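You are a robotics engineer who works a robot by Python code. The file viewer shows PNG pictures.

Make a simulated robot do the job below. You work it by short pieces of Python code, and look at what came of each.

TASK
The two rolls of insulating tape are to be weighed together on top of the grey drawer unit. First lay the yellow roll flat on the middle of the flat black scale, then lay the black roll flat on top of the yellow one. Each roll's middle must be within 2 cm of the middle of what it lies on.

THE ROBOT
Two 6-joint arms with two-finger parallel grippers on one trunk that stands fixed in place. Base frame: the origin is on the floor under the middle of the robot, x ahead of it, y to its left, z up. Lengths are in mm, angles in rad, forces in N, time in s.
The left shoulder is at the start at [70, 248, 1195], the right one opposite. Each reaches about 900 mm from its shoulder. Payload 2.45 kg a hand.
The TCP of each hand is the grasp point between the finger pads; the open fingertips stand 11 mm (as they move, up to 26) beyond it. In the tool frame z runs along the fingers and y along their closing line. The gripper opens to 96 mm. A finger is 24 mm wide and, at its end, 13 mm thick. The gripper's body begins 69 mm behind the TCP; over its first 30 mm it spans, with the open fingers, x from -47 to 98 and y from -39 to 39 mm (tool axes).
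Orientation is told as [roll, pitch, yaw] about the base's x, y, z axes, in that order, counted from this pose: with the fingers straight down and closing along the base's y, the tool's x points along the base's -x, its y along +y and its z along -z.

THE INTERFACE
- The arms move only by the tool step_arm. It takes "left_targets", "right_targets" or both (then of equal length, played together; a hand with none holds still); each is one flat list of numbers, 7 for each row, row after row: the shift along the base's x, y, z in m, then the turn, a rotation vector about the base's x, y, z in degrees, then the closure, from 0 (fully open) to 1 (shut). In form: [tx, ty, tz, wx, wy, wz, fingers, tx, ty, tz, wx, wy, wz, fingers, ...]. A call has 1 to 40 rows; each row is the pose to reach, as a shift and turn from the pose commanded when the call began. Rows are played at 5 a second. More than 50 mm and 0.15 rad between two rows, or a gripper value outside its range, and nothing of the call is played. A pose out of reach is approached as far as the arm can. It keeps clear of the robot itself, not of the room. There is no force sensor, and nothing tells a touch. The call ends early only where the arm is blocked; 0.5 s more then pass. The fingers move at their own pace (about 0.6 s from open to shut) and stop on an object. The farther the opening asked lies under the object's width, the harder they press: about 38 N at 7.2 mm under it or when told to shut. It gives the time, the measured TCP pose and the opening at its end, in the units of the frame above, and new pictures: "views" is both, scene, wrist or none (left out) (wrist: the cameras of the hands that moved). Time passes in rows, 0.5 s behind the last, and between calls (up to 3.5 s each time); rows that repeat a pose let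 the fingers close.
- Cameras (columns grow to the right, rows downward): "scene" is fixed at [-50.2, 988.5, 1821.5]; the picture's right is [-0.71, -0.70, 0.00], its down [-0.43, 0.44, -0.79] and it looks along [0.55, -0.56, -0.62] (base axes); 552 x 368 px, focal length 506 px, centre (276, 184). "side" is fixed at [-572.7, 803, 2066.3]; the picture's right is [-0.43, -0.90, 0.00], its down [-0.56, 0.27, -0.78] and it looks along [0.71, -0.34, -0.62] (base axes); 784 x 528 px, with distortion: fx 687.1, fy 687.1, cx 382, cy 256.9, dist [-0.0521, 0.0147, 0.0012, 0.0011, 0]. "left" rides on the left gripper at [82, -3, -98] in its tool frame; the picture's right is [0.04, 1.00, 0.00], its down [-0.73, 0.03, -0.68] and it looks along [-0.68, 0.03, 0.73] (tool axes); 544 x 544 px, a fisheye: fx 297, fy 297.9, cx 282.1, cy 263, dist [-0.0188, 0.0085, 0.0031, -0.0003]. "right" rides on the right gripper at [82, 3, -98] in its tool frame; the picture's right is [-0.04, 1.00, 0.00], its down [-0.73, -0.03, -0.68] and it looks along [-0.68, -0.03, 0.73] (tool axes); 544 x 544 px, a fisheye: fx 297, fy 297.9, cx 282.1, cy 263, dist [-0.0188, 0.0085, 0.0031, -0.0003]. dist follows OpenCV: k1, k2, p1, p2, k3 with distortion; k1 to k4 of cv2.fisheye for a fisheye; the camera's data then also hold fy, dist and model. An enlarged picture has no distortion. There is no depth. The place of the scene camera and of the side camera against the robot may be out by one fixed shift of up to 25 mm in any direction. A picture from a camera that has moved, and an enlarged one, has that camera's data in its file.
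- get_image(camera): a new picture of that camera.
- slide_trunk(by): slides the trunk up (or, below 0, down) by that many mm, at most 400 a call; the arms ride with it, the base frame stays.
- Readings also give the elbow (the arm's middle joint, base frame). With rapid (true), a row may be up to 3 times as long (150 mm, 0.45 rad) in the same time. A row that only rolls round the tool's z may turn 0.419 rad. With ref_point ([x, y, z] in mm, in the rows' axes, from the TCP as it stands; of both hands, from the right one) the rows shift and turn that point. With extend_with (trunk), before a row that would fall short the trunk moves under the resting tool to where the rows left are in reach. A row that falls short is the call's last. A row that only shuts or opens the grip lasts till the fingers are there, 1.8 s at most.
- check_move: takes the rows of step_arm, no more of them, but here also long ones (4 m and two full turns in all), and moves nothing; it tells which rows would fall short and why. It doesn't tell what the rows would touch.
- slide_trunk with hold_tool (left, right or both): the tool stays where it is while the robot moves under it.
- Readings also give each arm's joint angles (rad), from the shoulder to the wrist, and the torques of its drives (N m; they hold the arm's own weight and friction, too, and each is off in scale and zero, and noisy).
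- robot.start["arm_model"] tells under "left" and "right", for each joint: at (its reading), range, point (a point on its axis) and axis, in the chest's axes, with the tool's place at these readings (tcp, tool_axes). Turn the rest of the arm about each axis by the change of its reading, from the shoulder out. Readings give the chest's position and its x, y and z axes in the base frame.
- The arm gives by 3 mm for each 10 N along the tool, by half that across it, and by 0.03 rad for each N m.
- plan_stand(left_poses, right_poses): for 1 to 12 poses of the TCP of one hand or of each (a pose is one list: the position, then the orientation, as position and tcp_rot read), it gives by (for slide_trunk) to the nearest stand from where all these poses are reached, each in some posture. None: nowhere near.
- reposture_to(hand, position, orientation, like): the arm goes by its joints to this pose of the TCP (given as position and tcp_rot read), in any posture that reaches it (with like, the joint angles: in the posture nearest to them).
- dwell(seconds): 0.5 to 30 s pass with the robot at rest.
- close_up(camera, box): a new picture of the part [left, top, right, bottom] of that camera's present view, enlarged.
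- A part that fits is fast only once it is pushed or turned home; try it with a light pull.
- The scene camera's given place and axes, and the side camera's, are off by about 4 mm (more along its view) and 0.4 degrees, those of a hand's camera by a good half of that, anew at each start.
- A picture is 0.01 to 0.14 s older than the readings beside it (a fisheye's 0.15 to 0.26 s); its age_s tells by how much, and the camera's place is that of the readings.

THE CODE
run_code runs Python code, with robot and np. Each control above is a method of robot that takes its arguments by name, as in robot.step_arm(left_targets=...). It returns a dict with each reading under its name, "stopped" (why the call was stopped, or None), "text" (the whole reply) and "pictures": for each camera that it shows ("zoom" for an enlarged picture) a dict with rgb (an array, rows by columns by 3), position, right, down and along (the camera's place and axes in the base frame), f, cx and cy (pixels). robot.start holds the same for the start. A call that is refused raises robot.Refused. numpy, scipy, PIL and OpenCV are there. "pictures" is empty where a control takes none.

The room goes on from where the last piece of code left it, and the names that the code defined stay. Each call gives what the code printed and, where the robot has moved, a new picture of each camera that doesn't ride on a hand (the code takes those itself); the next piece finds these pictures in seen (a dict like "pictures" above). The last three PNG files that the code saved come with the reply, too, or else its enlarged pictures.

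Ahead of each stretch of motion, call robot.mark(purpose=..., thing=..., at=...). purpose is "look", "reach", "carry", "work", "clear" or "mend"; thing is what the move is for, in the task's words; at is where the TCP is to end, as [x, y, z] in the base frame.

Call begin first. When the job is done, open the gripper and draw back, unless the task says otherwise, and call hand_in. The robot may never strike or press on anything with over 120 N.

Request:
begin()

```text
The code runs in /workdir/runs/start0.
time_s: 0.0
left_position: [452.5, 467.5, 1167.0]
left_tcp_rot: [-0.002, 0.002, 0.0]
left_grip_width: 95.8
left_joint angles: [2.965, 0.724, 0.0, 1.824, -0.773, -1.204, 0.18]
left_joint torques: [11.13, -13.0, -0.68, -4.84, 0.02, 0.04, 0.04]
left_elbow: [149.0, 495.0, 1466.5]
right_position: [564.8, -247.6, 1189.3]
right_tcp_rot: [-0.001, 0.002, 0.002]
right_grip_width: 95.8
right_joint angles: [2.667, 0.0, 0.0, 1.58, 0.0, -1.084, 0.0]
right_joint torques: [19.8, 0.65, -0.61, -6.66, 0.14, -0.29, 0.1]
right_elbow: [269.0, -248.5, 1512.7]
trunk travel left (down, up): [-679.0, 161.0]
chest position: [4.0, 1.4, 1195.7]
chest axes: [[1.0, 0.0, -0.0032], [0.0, 1.0, -0.0012], [0.0032, 0.0012, 1.0]]
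at 0 s; pictures: scene, side
```

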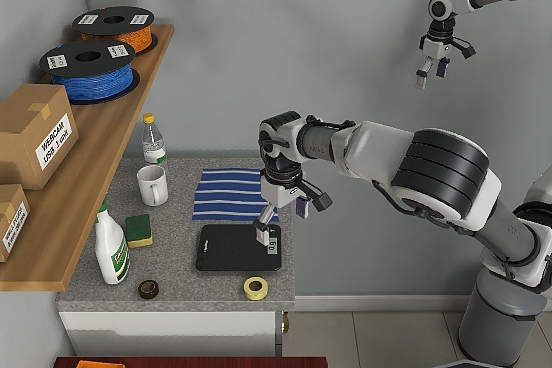

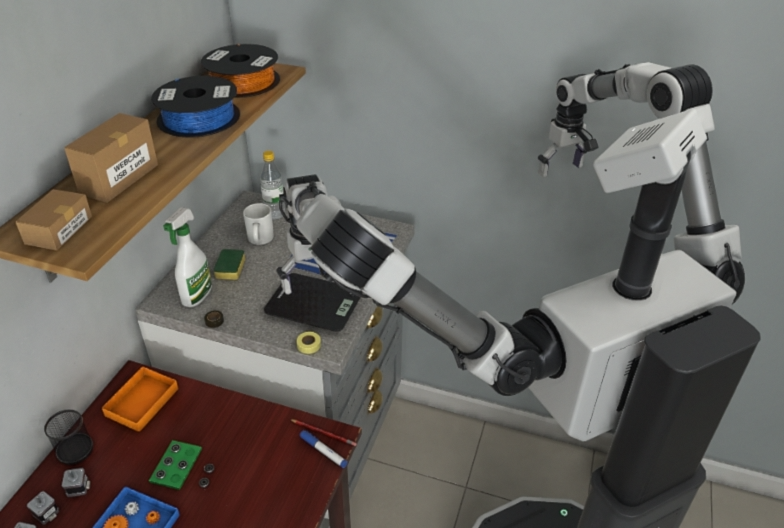

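```python
import json
print(robot.start.keys())
for k,v in robot.start['pictures'].items():
    print(k,{a:(b if a!='rgb' else b.shape) for a,b in v.items()})
print(json.dumps(robot.start['arm_model'],default=str)[:3000])
from PIL import Image
z1=robot.close_up(camera='scene',box=[120,200,304,322])
print({a:(b if a!='rgb' else b.shape) for a,b in z1['pictures']['zoom'].items()})
Image.fromarray(z1['pictures']['zoom']['rgb']).save('z1.png')
z2=robot.close_up(camera='side',box=[180,250,380,380])
print({a:(b if a!='rgb' else b.shape) for a,b in z2['pictures']['zoom'].items()})
Image.fromarray(z2['pictures']['zoom']['rgb']).save('z2.png')
l0=robot.get_image(camera='left')
print({a:(b if a!='rgb' else b.shape) for a,b in l0['pictures']['left'].items()})
Image.fromarray(l0['pictures']['left']['rgb']).save('l0.png')
```

```text
dict_keys(['stopped', 'text', 'time_s', 'left_position', 'left_tcp_rot', 'left_grip_width', 'left_joint angles', 'left_joint torques', 'left_elbow', 'right_position', 'right_tcp_rot', 'right_grip_width', 'right_joint angles', 'right_joint torques', 'right_elbow', 'trunk travel left (down, up)', 'chest position', 'chest axes', 'pictures', 'arm_model'])
scene {'position': array([ -50.2,  988.5, 1821.5]), 'right': array([-0.7103, -0.7039,  0.    ]), 'down': array([-0.4344,  0.4383, -0.7869]), 'along': array([ 0.5539, -0.5589, -0.6171]), 'f': 505.5, 'cx': 276.0, 'cy': 184.0, 'age_s': 0.037, 'rgb': (368, 552, 3)}
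right {'position': array([ 481.2, -242.1, 1286.1]), 'right': array([4.130e-02, 9.992e-01, 4.000e-04]), 'down': array([ 0.7349, -0.0307,  0.6775]), 'along': array([ 0.6769, -0.0277, -0.7356]), 'f': 297.0, 'cx': 282.1, 'cy': 263.0, 'fy': 297.9, 'dist': array([-0.0188,  0.0085,  0.0031, -0.0003]), 'model': 'fisheye', 'age_s': 0.224, 'rgb': (544, 544, 3)}
left {'position': array([ 370.1,  463.4, 1265.1]), 'right': array([-0.0409,  0.9992, -0.0016]), 'down': array([0.7341, 0.0312, 0.6783]), 'along': array([ 0.6778,  0.0265, -0.7348]), 'f': 297.0, 'cx': 282.1, 'cy': 263.0, 'fy': 297.9, 'dist': array([-0.0188,  0.0085,  0.0031, -0.0003]), 'model': 'fisheye', 'age_s': 0.176, 'rgb': (544, 544, 3)}
side {'position': array([-572.7,  803. , 2066.3]), 'right': array([-0.4291, -0.9032,  0.    ]), 'down': array([-0.563 ,  0.2675, -0.782 ]), 'along': array([ 0.7063, -0.3356, -0.6233]), 'f': 687.1, 'cx': 382.0, 'cy': 256.9, 'fy': 687.1, 'dist': array([-0.0521,  0.0147,  0.0012,  0.0011,  0.    ]), 'model': 'radial', 'age_s': 0.033, 'rgb': (528, 784, 3)}
{"left": {"at": [2.96462, 0.72484, 0.0, 1.82457, -0.77353, -1.20515, 0.17907], "range": [[-1.15192, 2.96706], [-0.40143, 2.56563], [0.0, 0.0], [0.03491, 2.51327], [-2.86234, 2.86234], [-2.00713, 2.00713], [-3.00197, 3.00197]], "point": [[66.2, 174.5, 0.7], [66.2, 246.8, 0.8], [80.8, 321.5, 84.0], [145.3, 495.6, 272.8], [248.6, 499.0, 258.4], [443.5, 463.8, 183.8], [443.8, 463.9, 128.8]], "axis": [[0.0, -1.0, -0.0012], [-0.9849, -0.0002, 0.173], [0.0, 0.0, 0.0], [-0.1147, 0.7494, -0.6521], [-0.9209, 0.166, 0.3528], [-0.1783, -0.984, -0.0023], [-0.0055, -0.0013, 1.0]], "slides": [false, false, false, false, false, false, false], "tcp": [444.6, 464.1, -22.8], "tool_axes": [[-1.0, 0.0001, -0.0055], [0.0001, 1.0, 0.0013], [0.0055, 0.0013, -1.0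]]}, "right": {"at": [2.66669, 0.0007, 0.0, 1.57987, -0.00052, -1.08455, 0.0], "range": [[-1.15192, 2.96706], [-0.40143, 2.56563], [0.0, 0.0], [0.03491, 2.51327], [-2.86234, 2.86234], [-2.00713, 2.00713], [-3.00197, 3.00197]], "point": [[66.2, -177.3, 0.3], [66.2, -249.7, 0.2], [117.4, -249.8, 100.6], [264.5, -250.3, 320.8], [367.1, -250.3, 302.3], [554.8, -250.2, 204.4], [555.1, -250.1, 149.4]], "axis": [[0.0, -1.0, -0.0012], [0.8908, 0.0005, -0.4544], [0.0, 0.0, 0.0], [0.0003, 1.0, 0.0018], [0.8866, 0.0006, -0.4625], [-0.0001, -1.0, -0.0014], [0.0055, 0.0014, -1.0]], "slides": [false, false, false, false, false, false, false], "tcp": [555.9, -249.9, -2.2], "tool_axes": [[-1.0, 0.0001, -0.0055], [0.0001, 1.0, 0.0014], [0.0055, 0.0014, -1.0]]}}
{'position': array([ -50.2,  988.5, 1821.5]), 'right': array([-0.7103, -0.7039,  0.    ]), 'down': array([-0.4344,  0.4383, -0.7869]), 'along': array([ 0.5539, -0.5589, -0.6171]), 'f': 1516.6, 'cx': 468.0, 'cy': -47.0, 'age_s': 0.037, 'rgb': (368, 552, 3)}
{'position': array([-572.7,  803. , 2066.3]), 'right': array([-0.4291, -0.9032,  0.    ]), 'down': array([-0.563 ,  0.2675, -0.782 ]), 'along': array([ 0.7063, -0.3356, -0.6233]), 'f': 2675.2, 'cx': 791.5, 'cy': 36.1, 'age_s': 0.033, 'rgb': (527, 784, 3)}
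{'position': array([ 370.1,  463.4, 1265.1]), 'right': array([-0.0409,  0.9992, -0.0016]), 'down': array([0.7341, 0.0312, 0.6783]), 'along': array([ 0.6778,  0.0265, -0.7348]), 'f': 297.0, 'cx': 282.1, 'cy': 263.0, 'fy': 297.9, 'dist': array([-0.0188,  0.0085,  0.0031, -0.0003]), 'model': 'fisheye', 'age_s': 0.176, 'rgb': (544, 544, 3)}
at 0 s; pictures: z1.png, z2.png, l0.png
```

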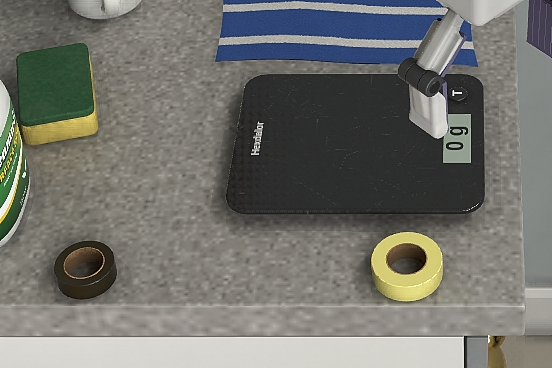

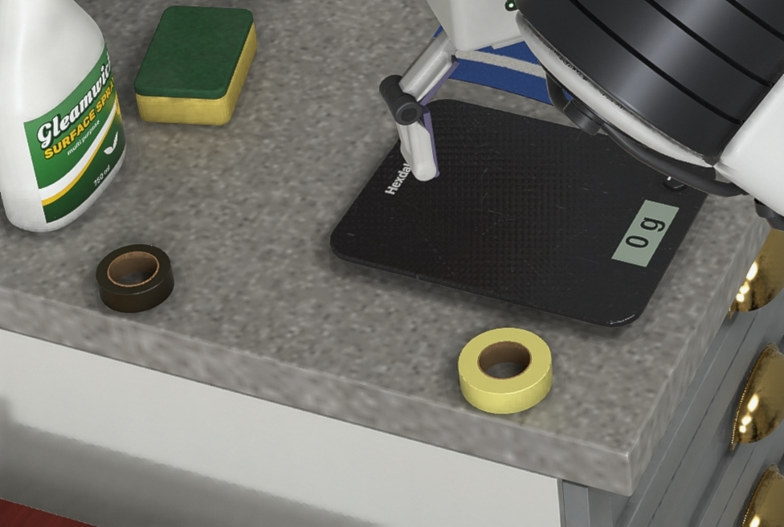

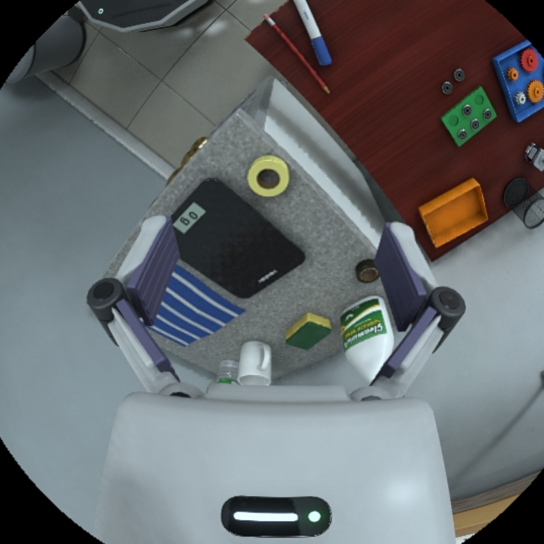

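```python
import cv2
P={}
def cu(name,cam,box):
    r=robot.close_up(camera=cam,box=box)
    p=r['pictures']['zoom']; P[name]=p
    Image.fromarray(p['rgb']).save(name+'.png')
    print(name,{a:(b if a!='rgb' else b.shape) for a,b in p.items()})
    return p
cu('l_scale','left',[160,150,320,310])
cu('l_yel','left',[223,131,313,221])
cu('l_blk','left',[322,226,412,316])
```

```text
l_scale {'position': array([ 370.1,  463.4, 1265.1]), 'right': array([-0.0409,  0.9992, -0.0016]), 'down': array([0.7341, 0.0312, 0.6783]), 'along': array([ 0.6778,  0.0265, -0.7348]), 'f': 909.3, 'cx': 420.7, 'cy': 389.0, 'age_s': 0.176, 'rgb': (544, 544, 3)}
l_yel {'position': array([ 370.1,  463.4, 1265.1]), 'right': array([-0.0409,  0.9992, -0.0016]), 'down': array([0.7341, 0.0312, 0.6783]), 'along': array([ 0.6778,  0.0265, -0.7348]), 'f': 1591.7, 'cx': 355.4, 'cy': 769.9, 'age_s': 0.176, 'rgb': (544, 544, 3)}
l_blk {'position': array([ 370.1,  463.4, 1265.1]), 'right': array([-0.0409,  0.9992, -0.0016]), 'down': array([0.7341, 0.0312, 0.6783]), 'along': array([ 0.6778,  0.0265, -0.7348]), 'f': 1602.1, 'cx': -217.1, 'cy': 224.2, 'age_s': 0.176, 'rgb': (544, 544, 3)}
at 0 s; pictures: l_scale.png, l_yel.png, l_blk.png
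```

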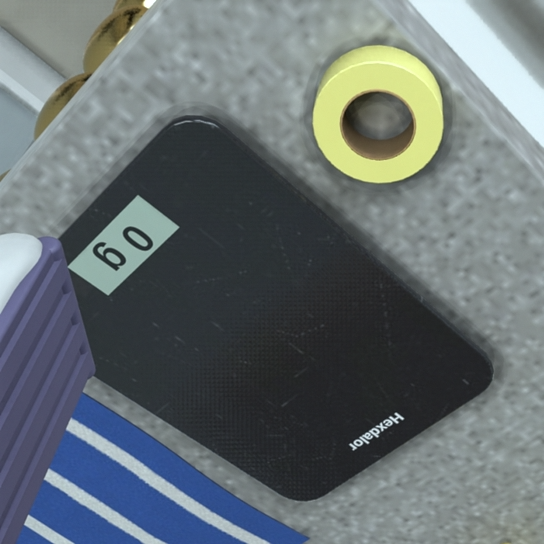

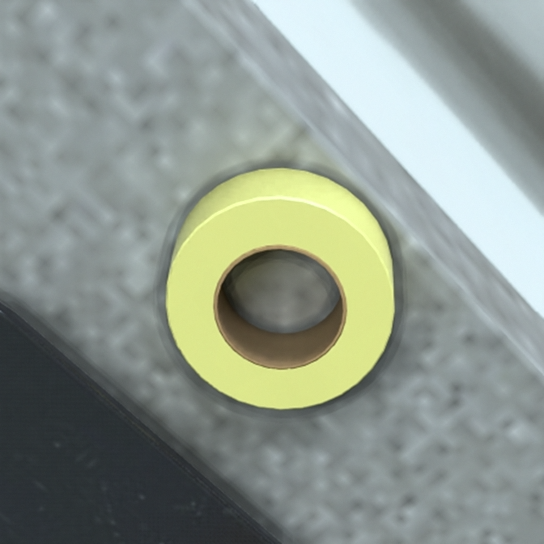

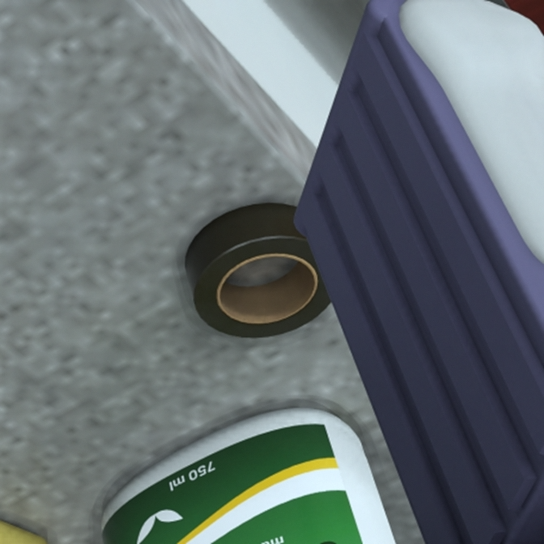

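```python
cu('s_yel','scene',[210,258,302,319])
cu('s_blk','scene',[102,258,194,319])
cu('s_scale','scene',[184,205,294,278])
```

```text
s_yel {'position': array([ -50.2,  988.5, 1821.5]), 'right': array([-0.7103, -0.7039,  0.    ]), 'down': array([-0.4344,  0.4383, -0.7869]), 'along': array([ 0.5539, -0.5589, -0.6171]), 'f': 3033.2, 'cx': 396.0, 'cy': -443.0, 'age_s': 0.037, 'rgb': (368, 552, 3)}
s_blk {'position': array([ -50.2,  988.5, 1821.5]), 'right': array([-0.7103, -0.7039,  0.    ]), 'down': array([-0.4344,  0.4383, -0.7869]), 'along': array([ 0.5539, -0.5589, -0.6171]), 'f': 3033.2, 'cx': 1044.0, 'cy': -443.0, 'age_s': 0.037, 'rgb': (368, 552, 3)}
s_scale {'position': array([ -50.2,  988.5, 1821.5]), 'right': array([-0.7103, -0.7039,  0.    ]), 'down': array([-0.4344,  0.4383, -0.7869]), 'along': array([ 0.5539, -0.5589, -0.6171]), 'f': 2536.9, 'cx': 461.7, 'cy': -104.5, 'age_s': 0.037, 'rgb': (368, 552, 3)}
at 0 s; pictures: s_yel.png, s_blk.png, s_scale.png
```

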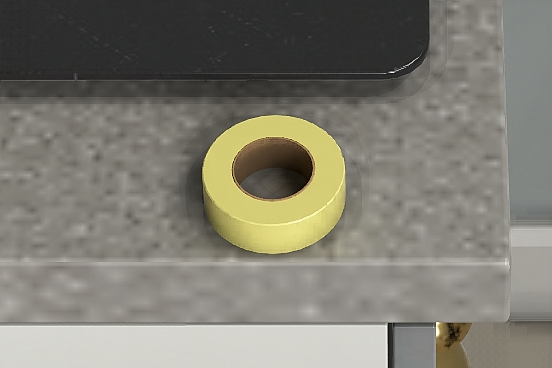

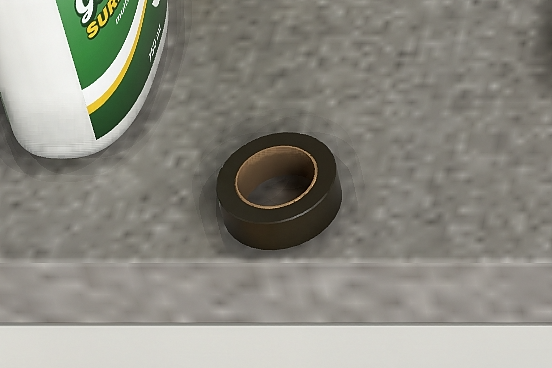

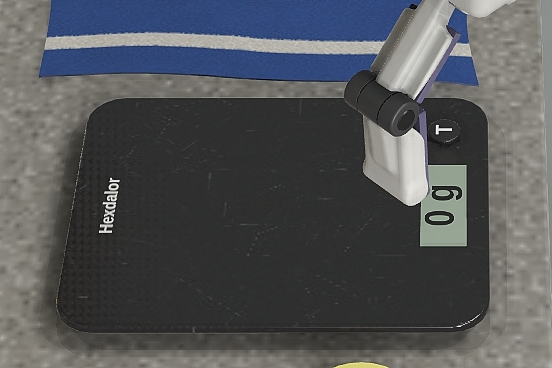

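```python
cu('d_yel','side',[243,298,374,386])
cu('d_blk','side',[149,274,280,362])
cu('d_scale','side',[245,255,376,343])
```

```text
d_yel {'position': array([-572.7,  803. , 2066.3]), 'right': array([-0.4291, -0.9032,  0.    ]), 'down': array([-0.563 ,  0.2675, -0.782 ]), 'along': array([ 0.7063, -0.3356, -0.6233]), 'f': 4092.6, 'cx': 831.6, 'cy': -244.8, 'age_s': 0.033, 'rgb': (527, 784, 3)}
d_blk {'position': array([-572.7,  803. , 2066.3]), 'right': array([-0.4291, -0.9032,  0.    ]), 'down': array([-0.563 ,  0.2675, -0.782 ]), 'along': array([ 0.7063, -0.3356, -0.6233]), 'f': 4059.4, 'cx': 1387.3, 'cy': -99.6, 'age_s': 0.033, 'rgb': (527, 784, 3)}
d_scale {'position': array([-572.7,  803. , 2066.3]), 'right': array([-0.4291, -0.9032,  0.    ]), 'down': array([-0.563 ,  0.2675, -0.782 ]), 'along': array([ 0.7063, -0.3356, -0.6233]), 'f': 4096.2, 'cx': 819.6, 'cy': 11.9, 'age_s': 0.033, 'rgb': (527, 784, 3)}
at 0 s; pictures: d_yel.png, d_blk.png, d_scale.png
```

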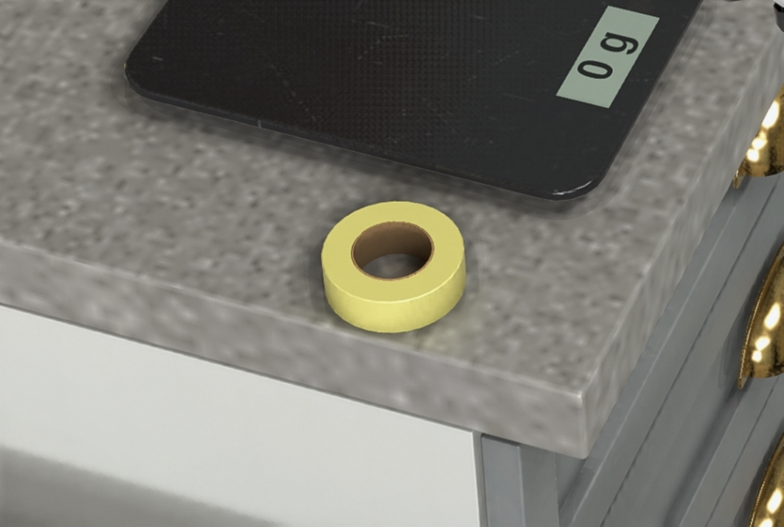

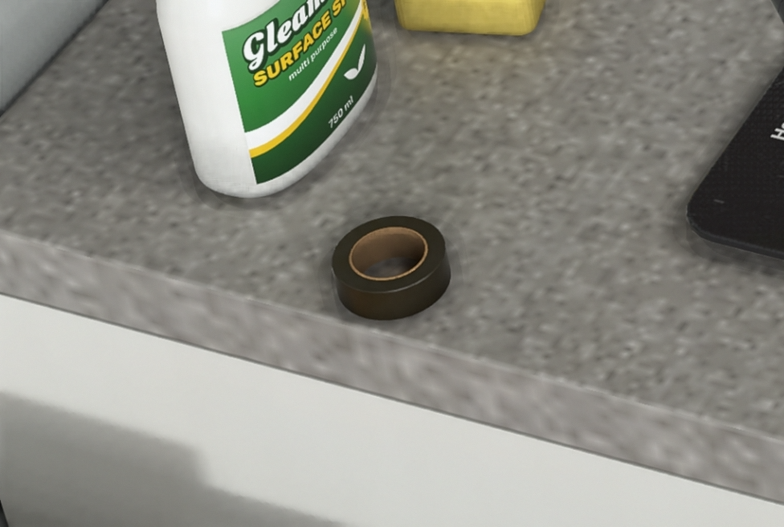

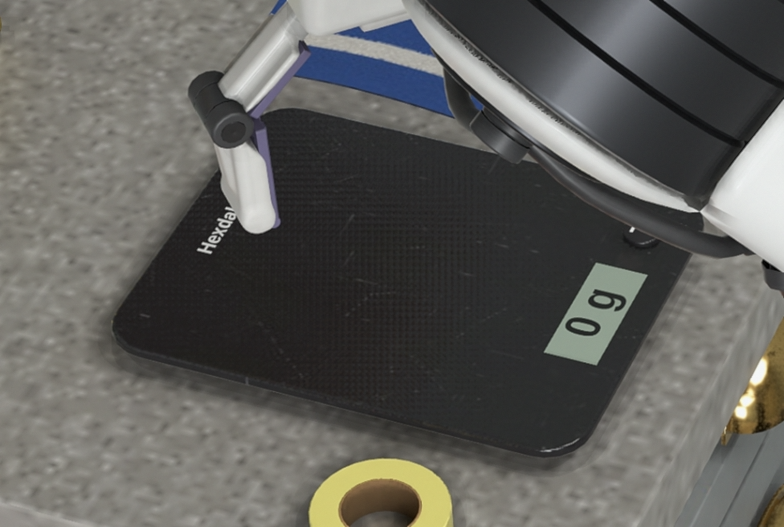

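```python
def ray(p,u,v):
    if p.get('model')=='fisheye':
        K=np.array([[p['f'],0,p['cx']],[0,p['fy'],p['cy']],[0,0,1.]])
        xy=cv2.fisheye.undistortPoints(np.array([[[u,v]]],float),K,np.array(p['dist'],float))[0,0]
    elif p.get('model')=='radial':
        K=np.array([[p['f'],0,p['cx']],[0,p['fy'],p['cy']],[0,0,1.]])
        xy=cv2.undistortPoints(np.array([[[u,v]]],float),K,np.array(p['dist'],float))[0,0]
    else:
        xy=[(u-p['cx'])/p['f'],(v-p['cy'])/p['f']]
    d=xy[0]*np.array(p['right'])+xy[1]*np.array(p['down'])+np.array(p['along'])
    return np.array(p['position'],float),d/np.linalg.norm(d)
def tri(obs):
    A=np.zeros((3,3));b=np.zeros(3);R=[]
    for n,u,v in obs:
        o,d=ray(P[n],u,v);M=np.eye(3)-np.outer(d,d);A+=M;b+=M@o;R.append((o,M))
    x=np.linalg.solve(A,b)
    return x.round(1),[(M@(x-o)).round(1) for o,M in R]
def onz(n,u,v,z):
    o,d=ray(P[n],u,v);return o+d*(z-o[2])/d[2]
def proj(p,X):
    X=np.array(X,float)-p['position']
    c=np.array([X@p['right'],X@p['down'],X@p['along']])
    return np.array([p['cx']+p['f']*c[0]/c[2],p['cy']+p['f']*c[1]/c[2]])
pts={
 'yel':[('l_yel',280.5,307),('s_yel',273.5,169),('d_yel',392.5,251)],
 'blk':[('l_blk',267.5,289),('s_blk',276,177),('d_blk',388.5,253.5)],
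 'dispA':[('l_scale',138,195),('s_scale',467,246.5),('d_scale',597,365.5)],
 'dispB':[('l_scale',180,228),('s_scale',420,246.5),('d_scale',544,352)],
 'dispC':[('l_scale',108,295),('d_scale',595,262)],
 'dispD':[('s_scale',466.5,165),('d_scale',647.5,274)],
}
for k,o in pts.items():
    print(k,tri(o))
    if len(o)==3: print('   fixed',tri(o[1:]),'\n   l+s',tri(o[:2]),'\n   l+d',tri([o[0],o[2]]))
```

```text
yel (array([557.5, 454.7, 879.5]), [array([-4.4,  3.4, -2.3]), array([5.7, 3.7, 1.5]), array([-1.4, -7.2,  0.8])])
   fixed (array([530.6, 469.9, 909.5]), [array([-0.5,  0.6, -0.7]), array([ 0.5, -0.6,  0.7])]) 
   l+s (array([558.8, 449.9, 876.4]), [array([-4.6, -1.2, -2.3]), array([4.6, 1.2, 2.3])]) 
   l+d (array([575.3, 453.4, 858.9]), [array([1.7, 2.9, 0.7]), array([-1.7, -2.9, -0.7])])
blk (array([733.3, 641.5, 885.1]), [array([-5.7,  2.9, -4.3]), array([5.1, 4.4, 2.6]), array([ 0.7, -7.3,  1.7])])
   fixed (array([696.7, 652.1, 918.2]), [array([-1. ,  1.1, -1.2]), array([ 1. , -1.1,  1.2])]) 
   l+s (array([730.4, 637.4, 889.5]), [array([-4.5,  0.8, -4.1]), array([ 4.5, -0.8,  4.1])]) 
   l+d (array([755.3, 646.9, 867.7]), [array([-2.4, -0.5, -2.6]), array([2.4, 0.5, 2.6])])
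dispA (array([590.5, 345.8, 888.2]), [array([-5.4,  5.4, -5.1]), array([5.9, 1.7, 2.8]), array([-0.4, -7.1,  2.3])])
   fixed (array([567. , 362. , 910.8]), [array([-0.2,  0.2, -0.3]), array([ 0.2, -0.2,  0.3])]) 
   l+s (array([602.6, 332.6, 870.1]), [array([-5.6, -1.1, -3. ]), array([5.6, 1.1, 3. ])]) 
   l+d (array([614.1, 337.3, 863.1]), [array([ 0.8,  6.3, -1.6]), array([-0.8, -6.3,  1.6])])
dispB (array([607.6, 362.7, 888.2]), [array([-5.6,  5.2, -5.1]), array([5.9, 1.8, 2.9]), array([-0.4, -7.1,  2.2])])
   fixed (array([583.1, 378.7, 911.3]), [array([-0.2,  0.2, -0.3]), array([ 0.2, -0.2,  0.3])]) 
   l+s (array([616.3, 352.9, 876.1]), [array([-5.8, -0.6, -3.6]), array([5.8, 0.6, 3.6])]) 
   l+d (array([640.4, 351.7, 852.9]), [array([ 1.3,  5.6, -0.7]), array([-1.3, -5.6,  0.7])])
dispC (array([673.2, 312.8, 866.7]), [array([ 0.1,  6.9, -2.7]), array([-0.1, -6.9,  2.7])])
dispD (array([606.5, 322.4, 912.8]), [array([-0.,  0., -0.]), array([ 0., -0.,  0.])])
at 0 s; pictures: none, as the robot has not moved
```

```python
cu('s_lh','scene',[200,130,380,250])
cu('s_rh','scene',[380,0,515,90])
cu('d_rh','side',[480,65,660,186])
for n,tcp in [('s_lh',robot.start['left_position']),('s_rh',robot.start['right_position']),('d_rh',robot.start['right_position']),('d_scale',robot.start['left_position']),('s_scale',robot.start['left_position'])]:
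    for sy in (1,-1):
        print(n,sy,[proj(P[n],np.array(tcp)+[dx,sy*dy,-11]).round(1).tolist() for dx,dy in [(0,48),(0,61),(-12,54),(12,54)]])
```

```text
s_lh {'position': array([ -50.2,  988.5, 1821.5]), 'right': array([-0.7103, -0.7039,  0.    ]), 'down': array([-0.4344,  0.4383, -0.7869]), 'along': array([ 0.5539, -0.5589, -0.6171]), 'f': 1550.3, 'cx': 233.1, 'cy': 165.6, 'age_s': 0.037, 'rgb': (368, 552, 3)}
s_rh {'position': array([ -50.2,  988.5, 1821.5]), 'right': array([-0.7103, -0.7039,  0.    ]), 'down': array([-0.4344,  0.4383, -0.7869]), 'along': array([ 0.5539, -0.5589, -0.6171]), 'f': 2067.1, 'cx': -425.2, 'cy': 752.4, 'age_s': 0.037, 'rgb': (368, 552, 3)}
d_rh {'position': array([-572.7,  803. , 2066.3]), 'right': array([-0.4291, -0.9032,  0.    ]), 'down': array([-0.563 ,  0.2675, -0.782 ]), 'along': array([ 0.7063, -0.3356, -0.6233]), 'f': 2936.2, 'cx': -418.4, 'cy': 830.5, 'age_s': 0.033, 'rgb': (527, 784, 3)}
s_lh 1 [[193.9, 324.9], [178.6, 335.5], [200.5, 339.5], [173.4, 320.2]]
s_lh -1 [[300.0, 251.7], [313.5, 242.3], [319.9, 255.9], [292.8, 238.9]]
s_rh 1 [[163.9, 336.8], [153.4, 343.1], [174.6, 345.5], [143.8, 334.0]]
s_rh -1 [[238.2, 292.4], [247.8, 286.6], [257.9, 295.0], [227.6, 284.5]]
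d_rh 1 [[305.4, 459.1], [286.9, 464.2], [309.5, 471.4], [284.4, 451.6]]
d_rh -1 [[439.4, 422.3], [457.2, 417.5], [460.7, 429.6], [434.7, 410.7]]
d_scale 1 [[287.7, 182.4], [251.2, 193.2], [282.8, 208.5], [259.1, 166.4]]
d_scale -1 [[549.8, 104.4], [584.4, 94.1], [579.2, 119.8], [552.6, 79.8]]
s_scale 1 [[397.5, 156.2], [372.5, 173.5], [408.4, 180.1], [363.9, 148.5]]
s_scale -1 [[571.2, 36.3], [593.3, 21.1], [603.7, 43.3], [559.3, 15.4]]
at 0 s; pictures: s_lh.png, s_rh.png, d_rh.png
```

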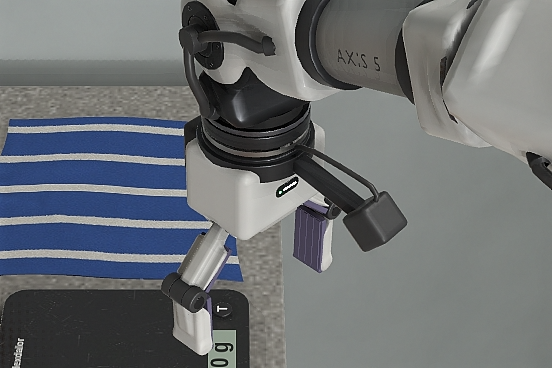

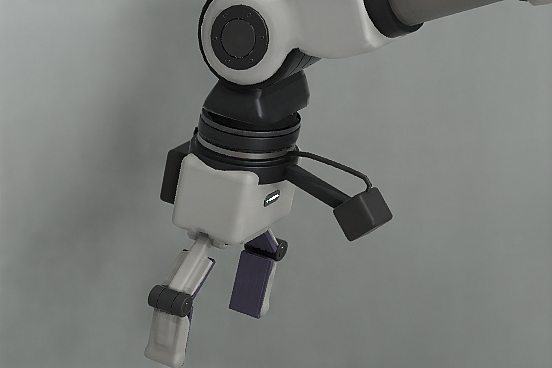

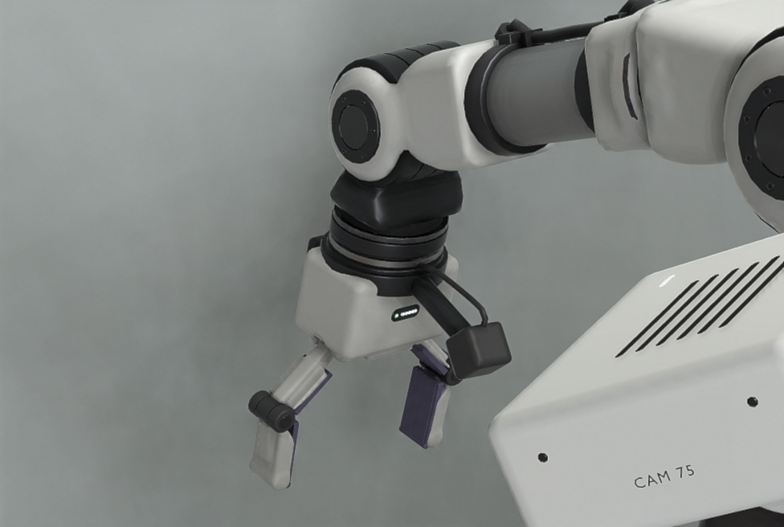

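```python
from scipy.optimize import least_squares
from scipy.spatial.transform import Rotation as Rot
P['scene0']=robot.start['pictures']['scene'];P['side0']=robot.start['pictures']['side'];P['left0']=l0['pictures']['left']
def camof(n): return {'s_':'s','d_':'d','sc':'s','si':'d'}.get(n[:2],'l')
Lp=np.array(robot.start['left_position']);Rp=np.array(robot.start['right_position'])
known=[('s_lh',307.5,264.5,Lp+[0,-48,-11]),('s_rh',243.5,312.5,Rp+[0,-48,-11]),('d_rh',413,439,Rp+[0,-48,-11])]
RT={}  # tool rotation for each hand picture
R0=np.diag([-1.,1,-1])
def toolR(rpy): return Rot.from_euler('xyz',rpy).as_matrix()@R0
for n in ['l_scale','l_yel','l_blk','left0']: RT[n]=toolR(robot.start['left_tcp_rot'])
def cray(n,u,v,x):
    o,d=ray(P[n],u,v);c=camof(n)
    if c=='s': return o+x[0:3]+x[3:6],Rot.from_rotvec(x[6:9]).apply(d)
    if c=='d': return o+x[0:3]+x[9:12],Rot.from_rotvec(x[12:15]).apply(d)
    return o+RT[n]@x[15:18],Rot.from_rotvec(RT[n]@x[18:21]).apply(d)
sig=np.array([13]*3+[3]*3+[0.005]*3+[3]*3+[0.005]*3+[1.7]*3+[0.003]*3)
def solve(pts,known):
    names=list(pts)
    def res(x):
        r=list(x[:21]/sig)
        for i,k in enumerate(names):
            X=x[21+3*i:24+3*i]
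            for n,u,v in pts[k]:
                o,d=cray(n,u,v,x);r+=list(np.cross(X-o,d)/0.5)
        for n,u,v,X in known:
            o,d=cray(n,u,v,x);r+=list(np.cross(X-o,d)/1.5)
        return np.array(r)
    x0=np.r_[np.zeros(21),np.concatenate([tri(pts[k])[0] for k in names])]
    s=least_squares(res,x0,x_scale=np.r_[sig,np.ones(3*len(names))])
    C=np.linalg.inv(s.jac.T@s.jac);sd=np.sqrt(np.diag(C))
    print('cost',s.cost,'params',(s.x[:21]/sig).round(1),'shift',s.x[:3].round(1))
    out={}
    for i,k in enumerate(names):
        out[k]=s.x[21+3*i:24+3*i];print(k,out[k].round(1),'+-',sd[21+3*i:24+3*i].round(1))
    return s.x[:21],out
cal,X=solve(pts,known)
def conz(n,u,v,z):
    o,d=cray(n,u,v,cal);return o+d*(z-o[2])/d[2]
def ctri(obs):
    A=np.zeros((3,3));b=np.zeros(3);R=[]
    for n,u,v in obs:
        o,d=cray(n,u,v,cal);M=np.eye(3)-np.outer(d,d);A+=M;b+=M@o;R.append((o,M))
    x=np.linalg.solve(A,b)
    return x.round(1),[round(float(np.linalg.norm(M@(x-o))),1) for o,M in R]
print('shelf corner near',ctri([('scene0',65,287),('side0',88,272)]))
print('shelf corner far',ctri([('scene0',174,24.5),('side0',305,66)]))
print('bottle top',ctri([('scene0',103,200),('side0',180,212)]))
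print('unit corner',ctri([('s_yel',509,262),('d_yel',582,393),('left0',238,108)]))
zy=X['yel'][2]
print('yel dia',np.linalg.norm(conz('l_yel',167,304,zy)-conz('l_yel',394,304,zy)),np.linalg.norm(conz('s_yel',202.5,169,zy)-conz('s_yel',345,169,zy)))
zb=X['blk'][2]
print('blk dia',np.linalg.norm(conz('s_blk',217,185,zb)-conz('s_blk',336,170,zb)))
```

```text
cost 4.726460279978497 params [-0.2  0.2  0.7  0.3  0.3 -0.2 -0.5 -0.8  0.8 -0.4 -0.3  0.3 -0.4 -0.3
 -1.3  0.4  0.3  0.6 -0.6  0.6  0.5] shift [-2.7  2.1  9.5]
yel [556.8 452.5 888.7] +- [2.  1.7 2.7]
blk [736.5 638.4 889.5] +- [2.8 2.2 3. ]
dispA [596.2 340.1 888.4] +- [2.4 1.9 3. ]
dispB [613.4 357.2 888.5] +- [2.5 1.9 3. ]
dispC [653.7 316.  890.9] +- [4.6 2.6 4.9]
dispD [637.9 298.4 889.6] +- [2.7 2.  3.2]
shelf corner near (array([ 461.6,  871.4, 1317.5]), [5.5, 5.5])
shelf corner far (array([1126.3,  214.6, 1321. ]), [2.2, 2.2])
bottle top (array([ 788.5,  664.3, 1166. ]), [14.8, 14.8])
unit corner (array([459.5, 412.2, 880. ]), [4.0, 1.3, 3.4])
yel dia 57.31738212724303 57.264851623436435
blk dia 46.75893654376072
at 0 s; pictures: none, as the robot has not moved
```

```python
zs=888.5
def line(n,a,b,z): return conz(n,*a,z)[:2],conz(n,*b,z)[:2]
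def inter(l1,l2):
    a,b=l1;c,d=l2;t=np.linalg.solve(np.c_[b-a,c-d],c-a);return a+t[0]*(b-a)
near=line('s_scale',(90,327),(450,326),zs);far=line('s_scale',(125,98),(455,98),zs)
lft=line('s_scale',(58,295),(87,122),zs);rgt=line('s_scale',(489,125),(489,300),zs)
cs=np.array([inter(near,lft),inter(near,rgt),inter(far,rgt),inter(far,lft)])
print(cs.round(1),cs.mean(0),np.linalg.norm(cs[0]-cs[1]),np.linalg.norm(cs[1]-cs[2]))
print('bottle base',[conz('s_blk',u,v,872).round(0) for u,v in [(15,140),(60,158),(105,150),(150,100),(168,50)]])
print('bottle base',[conz('l_blk',u,v,872).round(0) for u,v in [(105,510),(180,445),(260,412),(310,408),(350,430)]])
print('unit side edge',[conz('s_blk',u,v,870).round(0) for u,v in [(0,263),(550,263)]],[conz('s_yel',u,v,870).round(0) for u,v in [(0,263),(508,263)]])
# heights from the hole's lower rim
for z in (866,868,870,872,874):
    print(z,np.linalg.norm(conz('s_yel',272,254,z)[:2]-X['yel'][:2]).round(1),np.linalg.norm(conz('l_yel',280,167.5,z)[:2]-X['yel'][:2]).round(1),np.linalg.norm(conz('s_blk',266,250,z)[:2]-X['blk'][:2]).round(1))
def Rof(yaw,lean): # lean: fingers point outward along azimuth yaw
    return Rot.from_euler('z',yaw,degrees=True)*Rot.from_euler('y',-lean,degrees=True)
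cur_p=Lp.copy();cur_R=Rot.from_euler('xyz',robot.start['left_tcp_rot'])
def row(p,R,g,p0=None,R0_=None):
    p0=cur_p if p0 is None else p0;R0_=cur_R if R0_ is None else R0_
    return list((np.array(p)-p0)/1000)+list((R*R0_.inv()).as_rotvec(degrees=True))+[g]
for nm,p,yaw,lean in [('yel',[557,452,893],-30,0),('scale',[683,357,912],-30,0),('scale',[683,357,960],0,0)]+[('blk',[736,638,893],30,l) for l in (15,20,25,30,35)]:
    r=robot.check_move(left_targets=[float(a) for a in row(p,Rof(yaw,lean),0)])
    print(nm,yaw,lean,r['text'])
```

```text
[[702.7 524.7]
 [549.8 371.1]
 [667.  251.6]
 [821.8 405.9]] [685.31250536 388.31482712] 216.73861876017585 167.37256234813532
bottle base [array([844., 697., 872.]), array([823., 689., 872.]), array([813., 673., 872.]), array([824., 646., 872.]), array([843., 625., 872.])]
bottle base [array([879., 612., 872.]), array([838., 634., 872.]), array([818., 660., 872.]), array([815., 678., 872.]), array([827., 696., 872.])]
unit side edge [array([793., 734., 870.]), array([638., 579., 870.])] [array([611., 552., 870.]), array([468., 409., 870.])]
866 24.3 26.9 18.0
868 25.9 27.7 19.5
870 27.6 28.5 21.0
872 29.2 29.3 22.6
874 30.8 30.1 24.1
yel -30 0 every row is in reach
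scale -30 0 every row is in reach
scale 0 0 every row is in reach
blk 30 15 left hand would fall short: row 1 (row 1: the arm is stretched; short by 45.0 mm and 0.052 rad; no clear posture reaches the last pose from here; it does with the tool turned by [0.262, -0.454, 0.0] rad about the base axes; with extend_with the robot looks for a place from which the rows are in reach)
blk 30 20 left hand would fall short: row 1 (row 1: the arm is stretched; short by 23.0 mm and 0.035 rad; no clear posture reaches the last pose from here; it does with the tool turned by [0.262, -0.454, 0.0] rad about the base axes; with extend_with the robot looks for a place from which the rows are in reach)
blk 30 25 every row is in reach
blk 30 30 every row is in reach
blk 30 35 every row is in reach
at 0 s; pictures: scene, side
```

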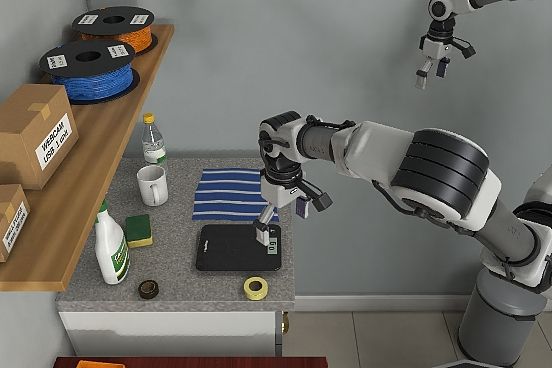

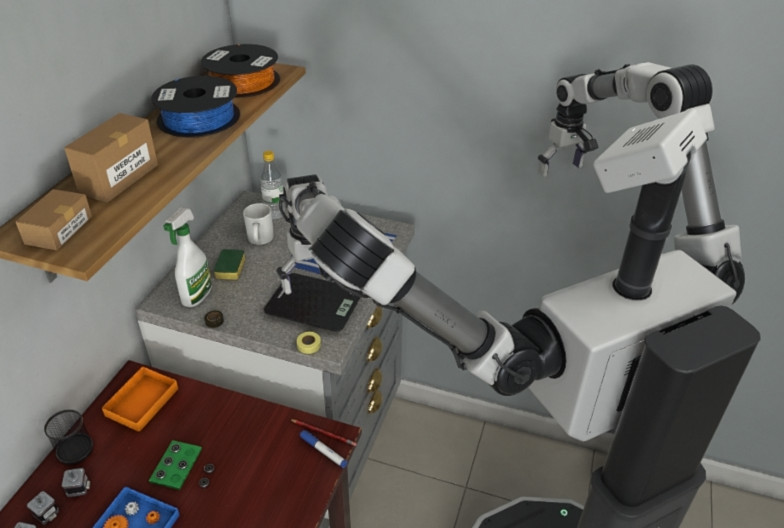

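```python
from scipy.spatial.transform import Slerp
from scipy.interpolate import PchipInterpolator
cur_p=Lp.copy();cur_R=Rot.from_euler('xyz',robot.start['left_tcp_rot']);cur_g=0.0
def ease(t): return 0.5-0.5*np.cos(np.pi*t)
def bez(C,t):
    C=[np.array(c,float) for c in C]
    while len(C)>1: C=[a+(b-a)*t for a,b in zip(C[:-1],C[1:])]
    return C[0]
def seg(ctrl,R1,g1,n,p0=None,Ra=None,g0=None,rwin=(0,1),gwin=(0,1)):
    p0=cur_p if p0 is None else p0;Ra=cur_R if Ra is None else Ra;g0=cur_g if g0 is None else g0
    ts=np.linspace(0,1,400);Q=np.array([bez([p0]+list(ctrl),t) for t in ts])
    s=np.r_[0,np.cumsum(np.linalg.norm(np.diff(Q,axis=0),axis=1))]
    sl=Slerp([0,1],Rot.concatenate([Ra,R1]));out=[]
    for i in range(1,n+1):
        t=i/n;e=ease(t)*s[-1]
        p=np.array([np.interp(e,s,Q[:,k]) for k in range(3)]) if s[-1]>1e-6 else p0
        w=lambda win:ease(np.clip((t-win[0])/(win[1]-win[0]),0,1))
        out.append((p,sl(float(w(rwin))),g0+(g1-g0)*w(gwin)))
    return out
def flat(path): return [float(a) for p,R,g in path for a in row(p,R,g)]
def steps(path):
    ps=[cur_p]+[p for p,_,_ in path];Rs=[cur_R]+[R for _,R,_ in path]
    return max(np.linalg.norm(b-a) for a,b in zip(ps,ps[1:])),max((b*a.inv()).magnitude() for a,b in zip(Rs,Rs[1:]))
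def go(path,views=None):
    global cur_p,cur_R,cur_g,last
    kw={'views':views} if views else {}
    last=robot.step_arm(left_targets=flat(path),**kw)
    cur_p,cur_R,cur_g=path[-1]
    print('stopped',last['stopped'],'cmd',np.round(cur_p,1));print(last['text'])
    return last
def hcu(name,box):
    p=cu(name,'left',box);RT[name]=toolR(last['left_tcp_rot']);return p
def himg(name):
    p=robot.get_image(camera='left')['pictures']['left'];P[name]=p;RT[name]=toolR(last['left_tcp_rot'])
    Image.fromarray(p['rgb']).save(name+'.png');return p
path=seg([[557,452,1075],[557,452,965]],Rof(-30,0),0.15,10)
print(steps(path),robot.check_move(left_targets=flat(path))['text'])
robot.mark(purpose='reach',thing='yellow roll of insulating tape',at=[557,452,896])
go(path)
himg('l1');
```

```text
(np.float64(36.35012882907601), 0.08090192221761305) every row is in reach
stopped None cmd [557. 452. 965.]
time_s: 3.3
left_position: [555.3, 451.2, 965.7]
left_tcp_rot: [0.0, 0.001, -0.524]
left_grip_width: 82.0
left_joint angles: [2.325, 0.539, 0.0, 1.618, -0.567, -0.712, -0.483]
left_joint torques: [18.22, -8.25, -0.83, -4.53, 0.04, 0.13, 0.1]
left_elbow: [327.1, 443.2, 1391.6]
right_position: [564.9, -247.4, 1189.5]
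right_tcp_rot: [-0.001, 0.002, 0.002]
right_grip_width: 95.8
right_joint angles: [2.669, 0.0, 0.0, 1.581, 0.0, -1.086, 0.0]
right_joint torques: [19.72, -0.18, -0.55, -6.61, 0.19, -0.23, 0.13]
right_elbow: [269.0, -248.5, 1512.7]
left joints allow a turn about the tool's z of: [2.443, -3.491]
trunk travel left (down, up): [-679.0, 161.0]
chest position: [3.3, 1.0, 1195.0]
chest axes: [[1.0, 0.0, -0.0038], [0.0, 1.0, -0.001], [0.0038, 0.001, 1.0]]
at 3 s; pictures: scene, side, l1.png
```

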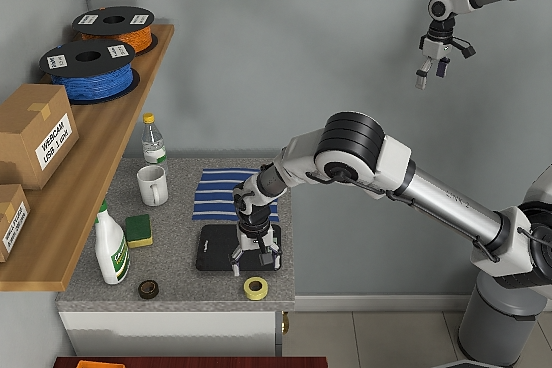

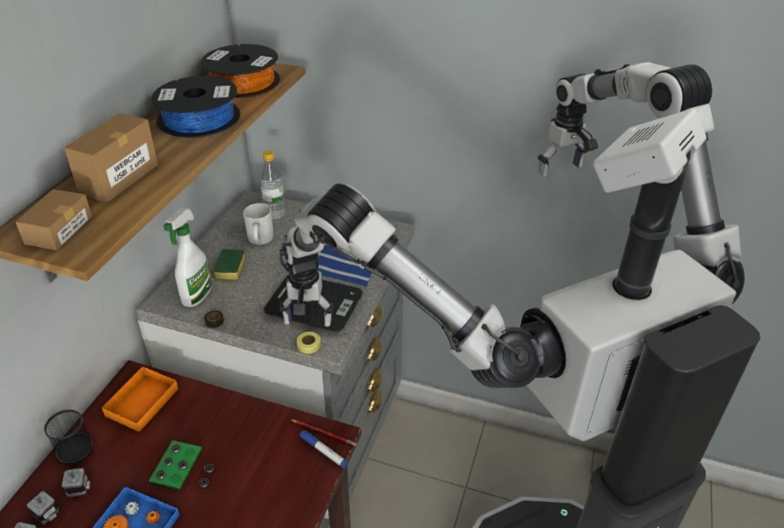

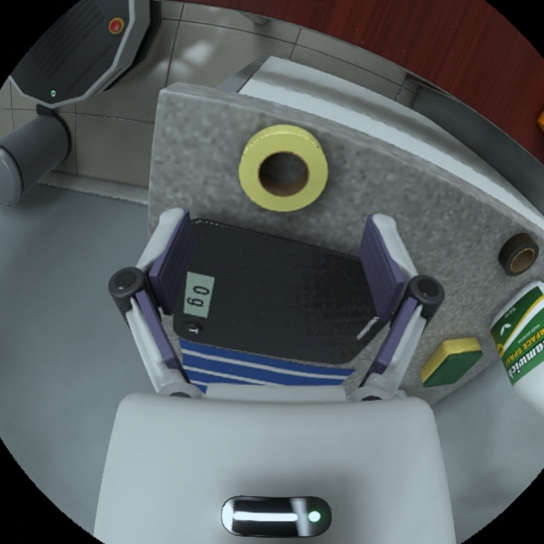

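```python
hcu('l1_yel',[224,110,344,230]);hcu('l1_disp',[150,245,250,345]);hcu('l1_blk',[474,220,544,290]);
```

```text
l1_yel {'position': array([ 482.5,  489.3, 1063.6]), 'right': array([ 4.641e-01,  8.858e-01, -4.000e-04]), 'down': array([ 0.6509, -0.3407,  0.6784]), 'along': array([ 0.6008, -0.3151, -0.7347]), 'f': 1167.4, 'cx': 263.2, 'cy': 673.7, 'age_s': 0.162, 'rgb': (544, 544, 3)}
l1_disp {'position': array([ 482.5,  489.3, 1063.6]), 'right': array([ 4.641e-01,  8.858e-01, -4.000e-04]), 'down': array([ 0.6509, -0.3407,  0.6784]), 'along': array([ 0.6008, -0.3151, -0.7347]), 'f': 1415.8, 'cx': 697.5, 'cy': 102.0, 'age_s': 0.162, 'rgb': (544, 544, 3)}
l1_blk {'position': array([ 482.5,  489.3, 1063.6]), 'right': array([ 4.641e-01,  8.858e-01, -4.000e-04]), 'down': array([ 0.6509, -0.3407,  0.6784]), 'along': array([ 0.6008, -0.3151, -0.7347]), 'f': 1121.2, 'cx': -852.8, 'cy': 314.6, 'age_s': 0.162, 'rgb': (544, 544, 3)}
at 3 s; pictures: l1_yel.png, l1_disp.png, l1_blk.png
```

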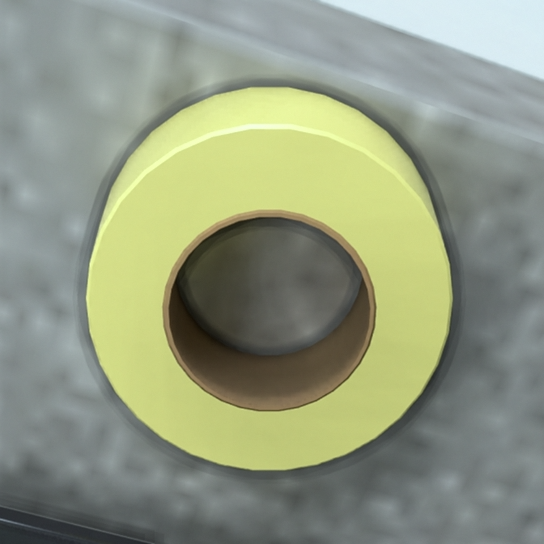

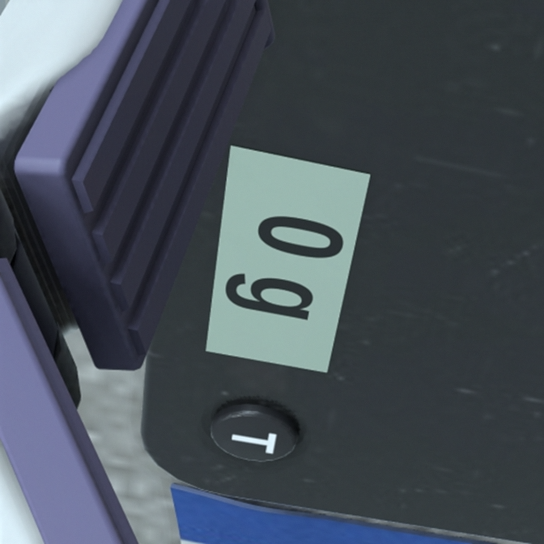

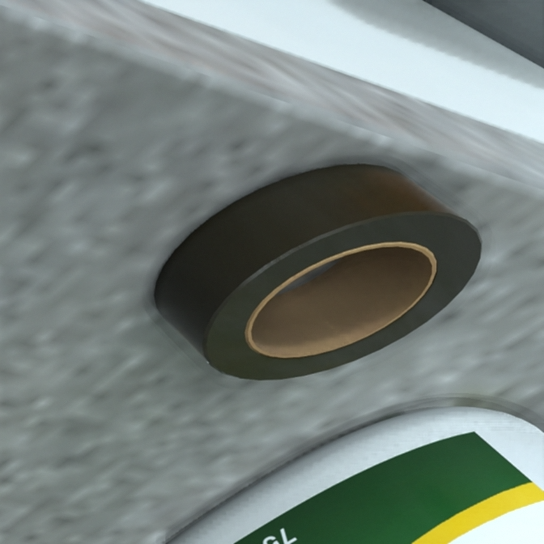

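```python
def midpx(n,prs,z):
    ms=[]
    for a,b in prs:
        A=onz(n,*a,z);B=onz(n,*b,z);ms.append((A+B)/2)
    return proj(P[n],np.mean(ms,0))
c=midpx('l1_yel',[((270,209.5),(270,411))],888.7);print(c)
pts['yel'].append(('l1_yel',269.5,c[1]))
c=midpx('l1_blk',[((246,338),(437,262))],889);print(c)
pts['blk'].append(('l1_blk',c[0],c[1]))
pts['dispA'].append(('l1_disp',231,146));pts['dispB'].append(('l1_disp',370.5,174.5));pts['dispC'].append(('l1_disp',327.5,372.5));pts['dispD'].append(('l1_disp',206,350.5))
cal,X=solve(pts,known)
def circ(Q):
    Q=np.array(Q)[:,:2];A=np.c_[2*Q,np.ones(len(Q))];s=np.linalg.lstsq(A,(Q**2).sum(1),rcond=None)[0]
    return s[:2].round(1),round(float(np.sqrt(s[2]+s[:2]@s[:2])),1)
zy=X['yel'][2]
print('outer',circ([conz('l1_yel',u,v,zy) for u,v in [(87,300),(452,300),(270,470.5),(270,126),(140,420),(400,420)]]))
print('inner',circ([conz('l1_yel',u,v,zy) for u,v in [(163,312),(376,312),(270,411),(270,209.5)]]))
for z in (866,868,870,872,874):
    print(z,np.linalg.norm(conz('l1_yel',270,87,z)[:2]-X['yel'][:2]).round(1),np.linalg.norm(conz('l1_yel',270,355,z)[:2]-X['yel'][:2]).round(1),np.linalg.norm(conz('l1_blk',155,298,z)[:2]-X['blk'][:2]).round(1))
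zs=np.mean([X[k][2] for k in X if k.startswith('disp')])
near=line('s_scale',(90,327),(450,326),zs);far=line('s_scale',(125,98),(455,98),zs)
lft=line('s_scale',(58,295),(87,122),zs);rgt=line('s_scale',(489,125),(489,300),zs)
cs=np.array([inter(near,lft),inter(near,rgt),inter(far,rgt),inter(far,lft)])
print(zs,cs.round(1),cs.mean(0))
near=line('l_scale',(225,124),(480,349),zs);lft=line('l_scale',(485,393),(325,494),zs);far=line('l_scale',(100,381),(280,493),zs);rgt=line('l_scale',(165,127),(65,230),zs)
cs2=np.array([inter(near,lft),inter(near,rgt),inter(far,rgt),inter(far,lft)])
print(cs2.round(1),cs2.mean(0))
# fingertip length: pad tip corners in hand picture, on the plane of the pad
Rt=RT['l1'];tp=np.array(last['left_position'])
for (u,v),yy in [((189,210),-41),((368,215),41),((194,245),-41),((360,250),41)]:
    o,d=cray('l1',u,v,cal);o=Rt.T@(o-tp);d=Rt.T@d;print((o+d*(yy-o[1])/d[1]).round(1))
```

```text
[270.00427437 316.50169286]
[338.53988858 301.19421714]
cost 5.672372250472954 params [-0.2  0.2  0.8  0.3  0.3 -0.2 -0.5 -0.5  0.9 -0.4 -0.3  0.4 -0.5 -0.
 -1.2  0.7  0.6  0.5 -0.3  0.9  0.4] shift [-3.   2.5 11. ]
yel [556.4 452.7 888. ] +- [1.1 1.1 2. ]
blk [736.5 638.8 888.4] +- [1.9 1.4 2.2]
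dispA [595.8 340.1 887.8] +- [1.1 1.3 1.8]
dispB [612.9 357.3 888. ] +- [1.2 1.3 1.9]
dispC [654.8 315.3 888.6] +- [1.4 1.4 1.9]
dispD [637.9 298.2 888.4] +- [1.3 1.4 1.9]
outer (array([556.5, 452.9]), 28.8)
inner (array([556.5, 452.8]), 16.9)
866 27.6 18.0 22.7
868 28.1 17.0 22.7
870 28.7 15.9 23.1
872 29.3 14.9 23.8
874 29.8 13.9 24.9
888.1947274753911 [[702.  525.2]
 [549.1 371.3]
 [666.4 252. ]
 [821.1 406.5]] [684.67931689 388.78457108]
[[702.6 527.6]
 [546.1 372.9]
 [667.8 249.9]
 [819.8 407.2]] [684.08296612 389.39311596]
[ 13.8 -41.   11.6]
[10.6 41.  17.1]
[ -5.  -41.    9.9]
[-9.8 41.  15.8]
at 3 s; pictures: none, as the robot has not moved
```

```python
path=seg([[558,453.5,894.5]],cur_R,cur_g,5)
path+=[(path[-1][0],path[-1][1],cur_g),(path[-1][0],path[-1][1],0.6)]
robot.mark(purpose='reach',thing='yellow roll of insulating tape',at=[557,453,895])
go(path)
himg('l2');
cu('s_g1','scene',[210,250,302,311]);
```

```text
stopped None cmd [558.  453.5 894.5]
time_s: 5.6
left_position: [556.8, 452.1, 893.9]
left_tcp_rot: [0.004, 0.0, -0.522]
left_grip_width: 58.1
left_joint angles: [2.154, 0.522, 0.0, 1.573, -0.529, -0.576, -0.513]
left_joint torques: [19.14, -5.99, -0.72, -4.05, -0.01, 0.05, 0.09]
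left_elbow: [360.3, 434.7, 1349.5]
right_position: [565.1, -247.4, 1189.4]
right_tcp_rot: [-0.001, 0.002, 0.002]
right_grip_width: 95.8
right_joint angles: [2.669, 0.0, 0.0, 1.581, 0.0, -1.086, 0.0]
right_joint torques: [19.71, -0.12, -0.87, -6.01, 0.31, -0.23, 0.13]
right_elbow: [269.0, -248.5, 1512.7]
left joints allow a turn about the tool's z of: [2.443, -3.491]
trunk travel left (down, up): [-679.0, 161.0]
chest position: [3.5, 1.0, 1195.0]
chest axes: [[1.0, 0.0, -0.004], [0.0, 1.0, -0.001], [0.004, 0.001, 1.0]]
s_g1 {'position': array([ -50.2,  988.5, 1821.5]), 'right': array([-0.7103, -0.7039,  0.    ]), 'down': array([-0.4344,  0.4383, -0.7869]), 'along': array([ 0.5539, -0.5589, -0.6171]), 'f': 3033.2, 'cx': 396.0, 'cy': -395.0, 'age_s': 0.034, 'rgb': (368, 552, 3)}
at 6 s; pictures: scene, side, l2.png, s_g1.png
```

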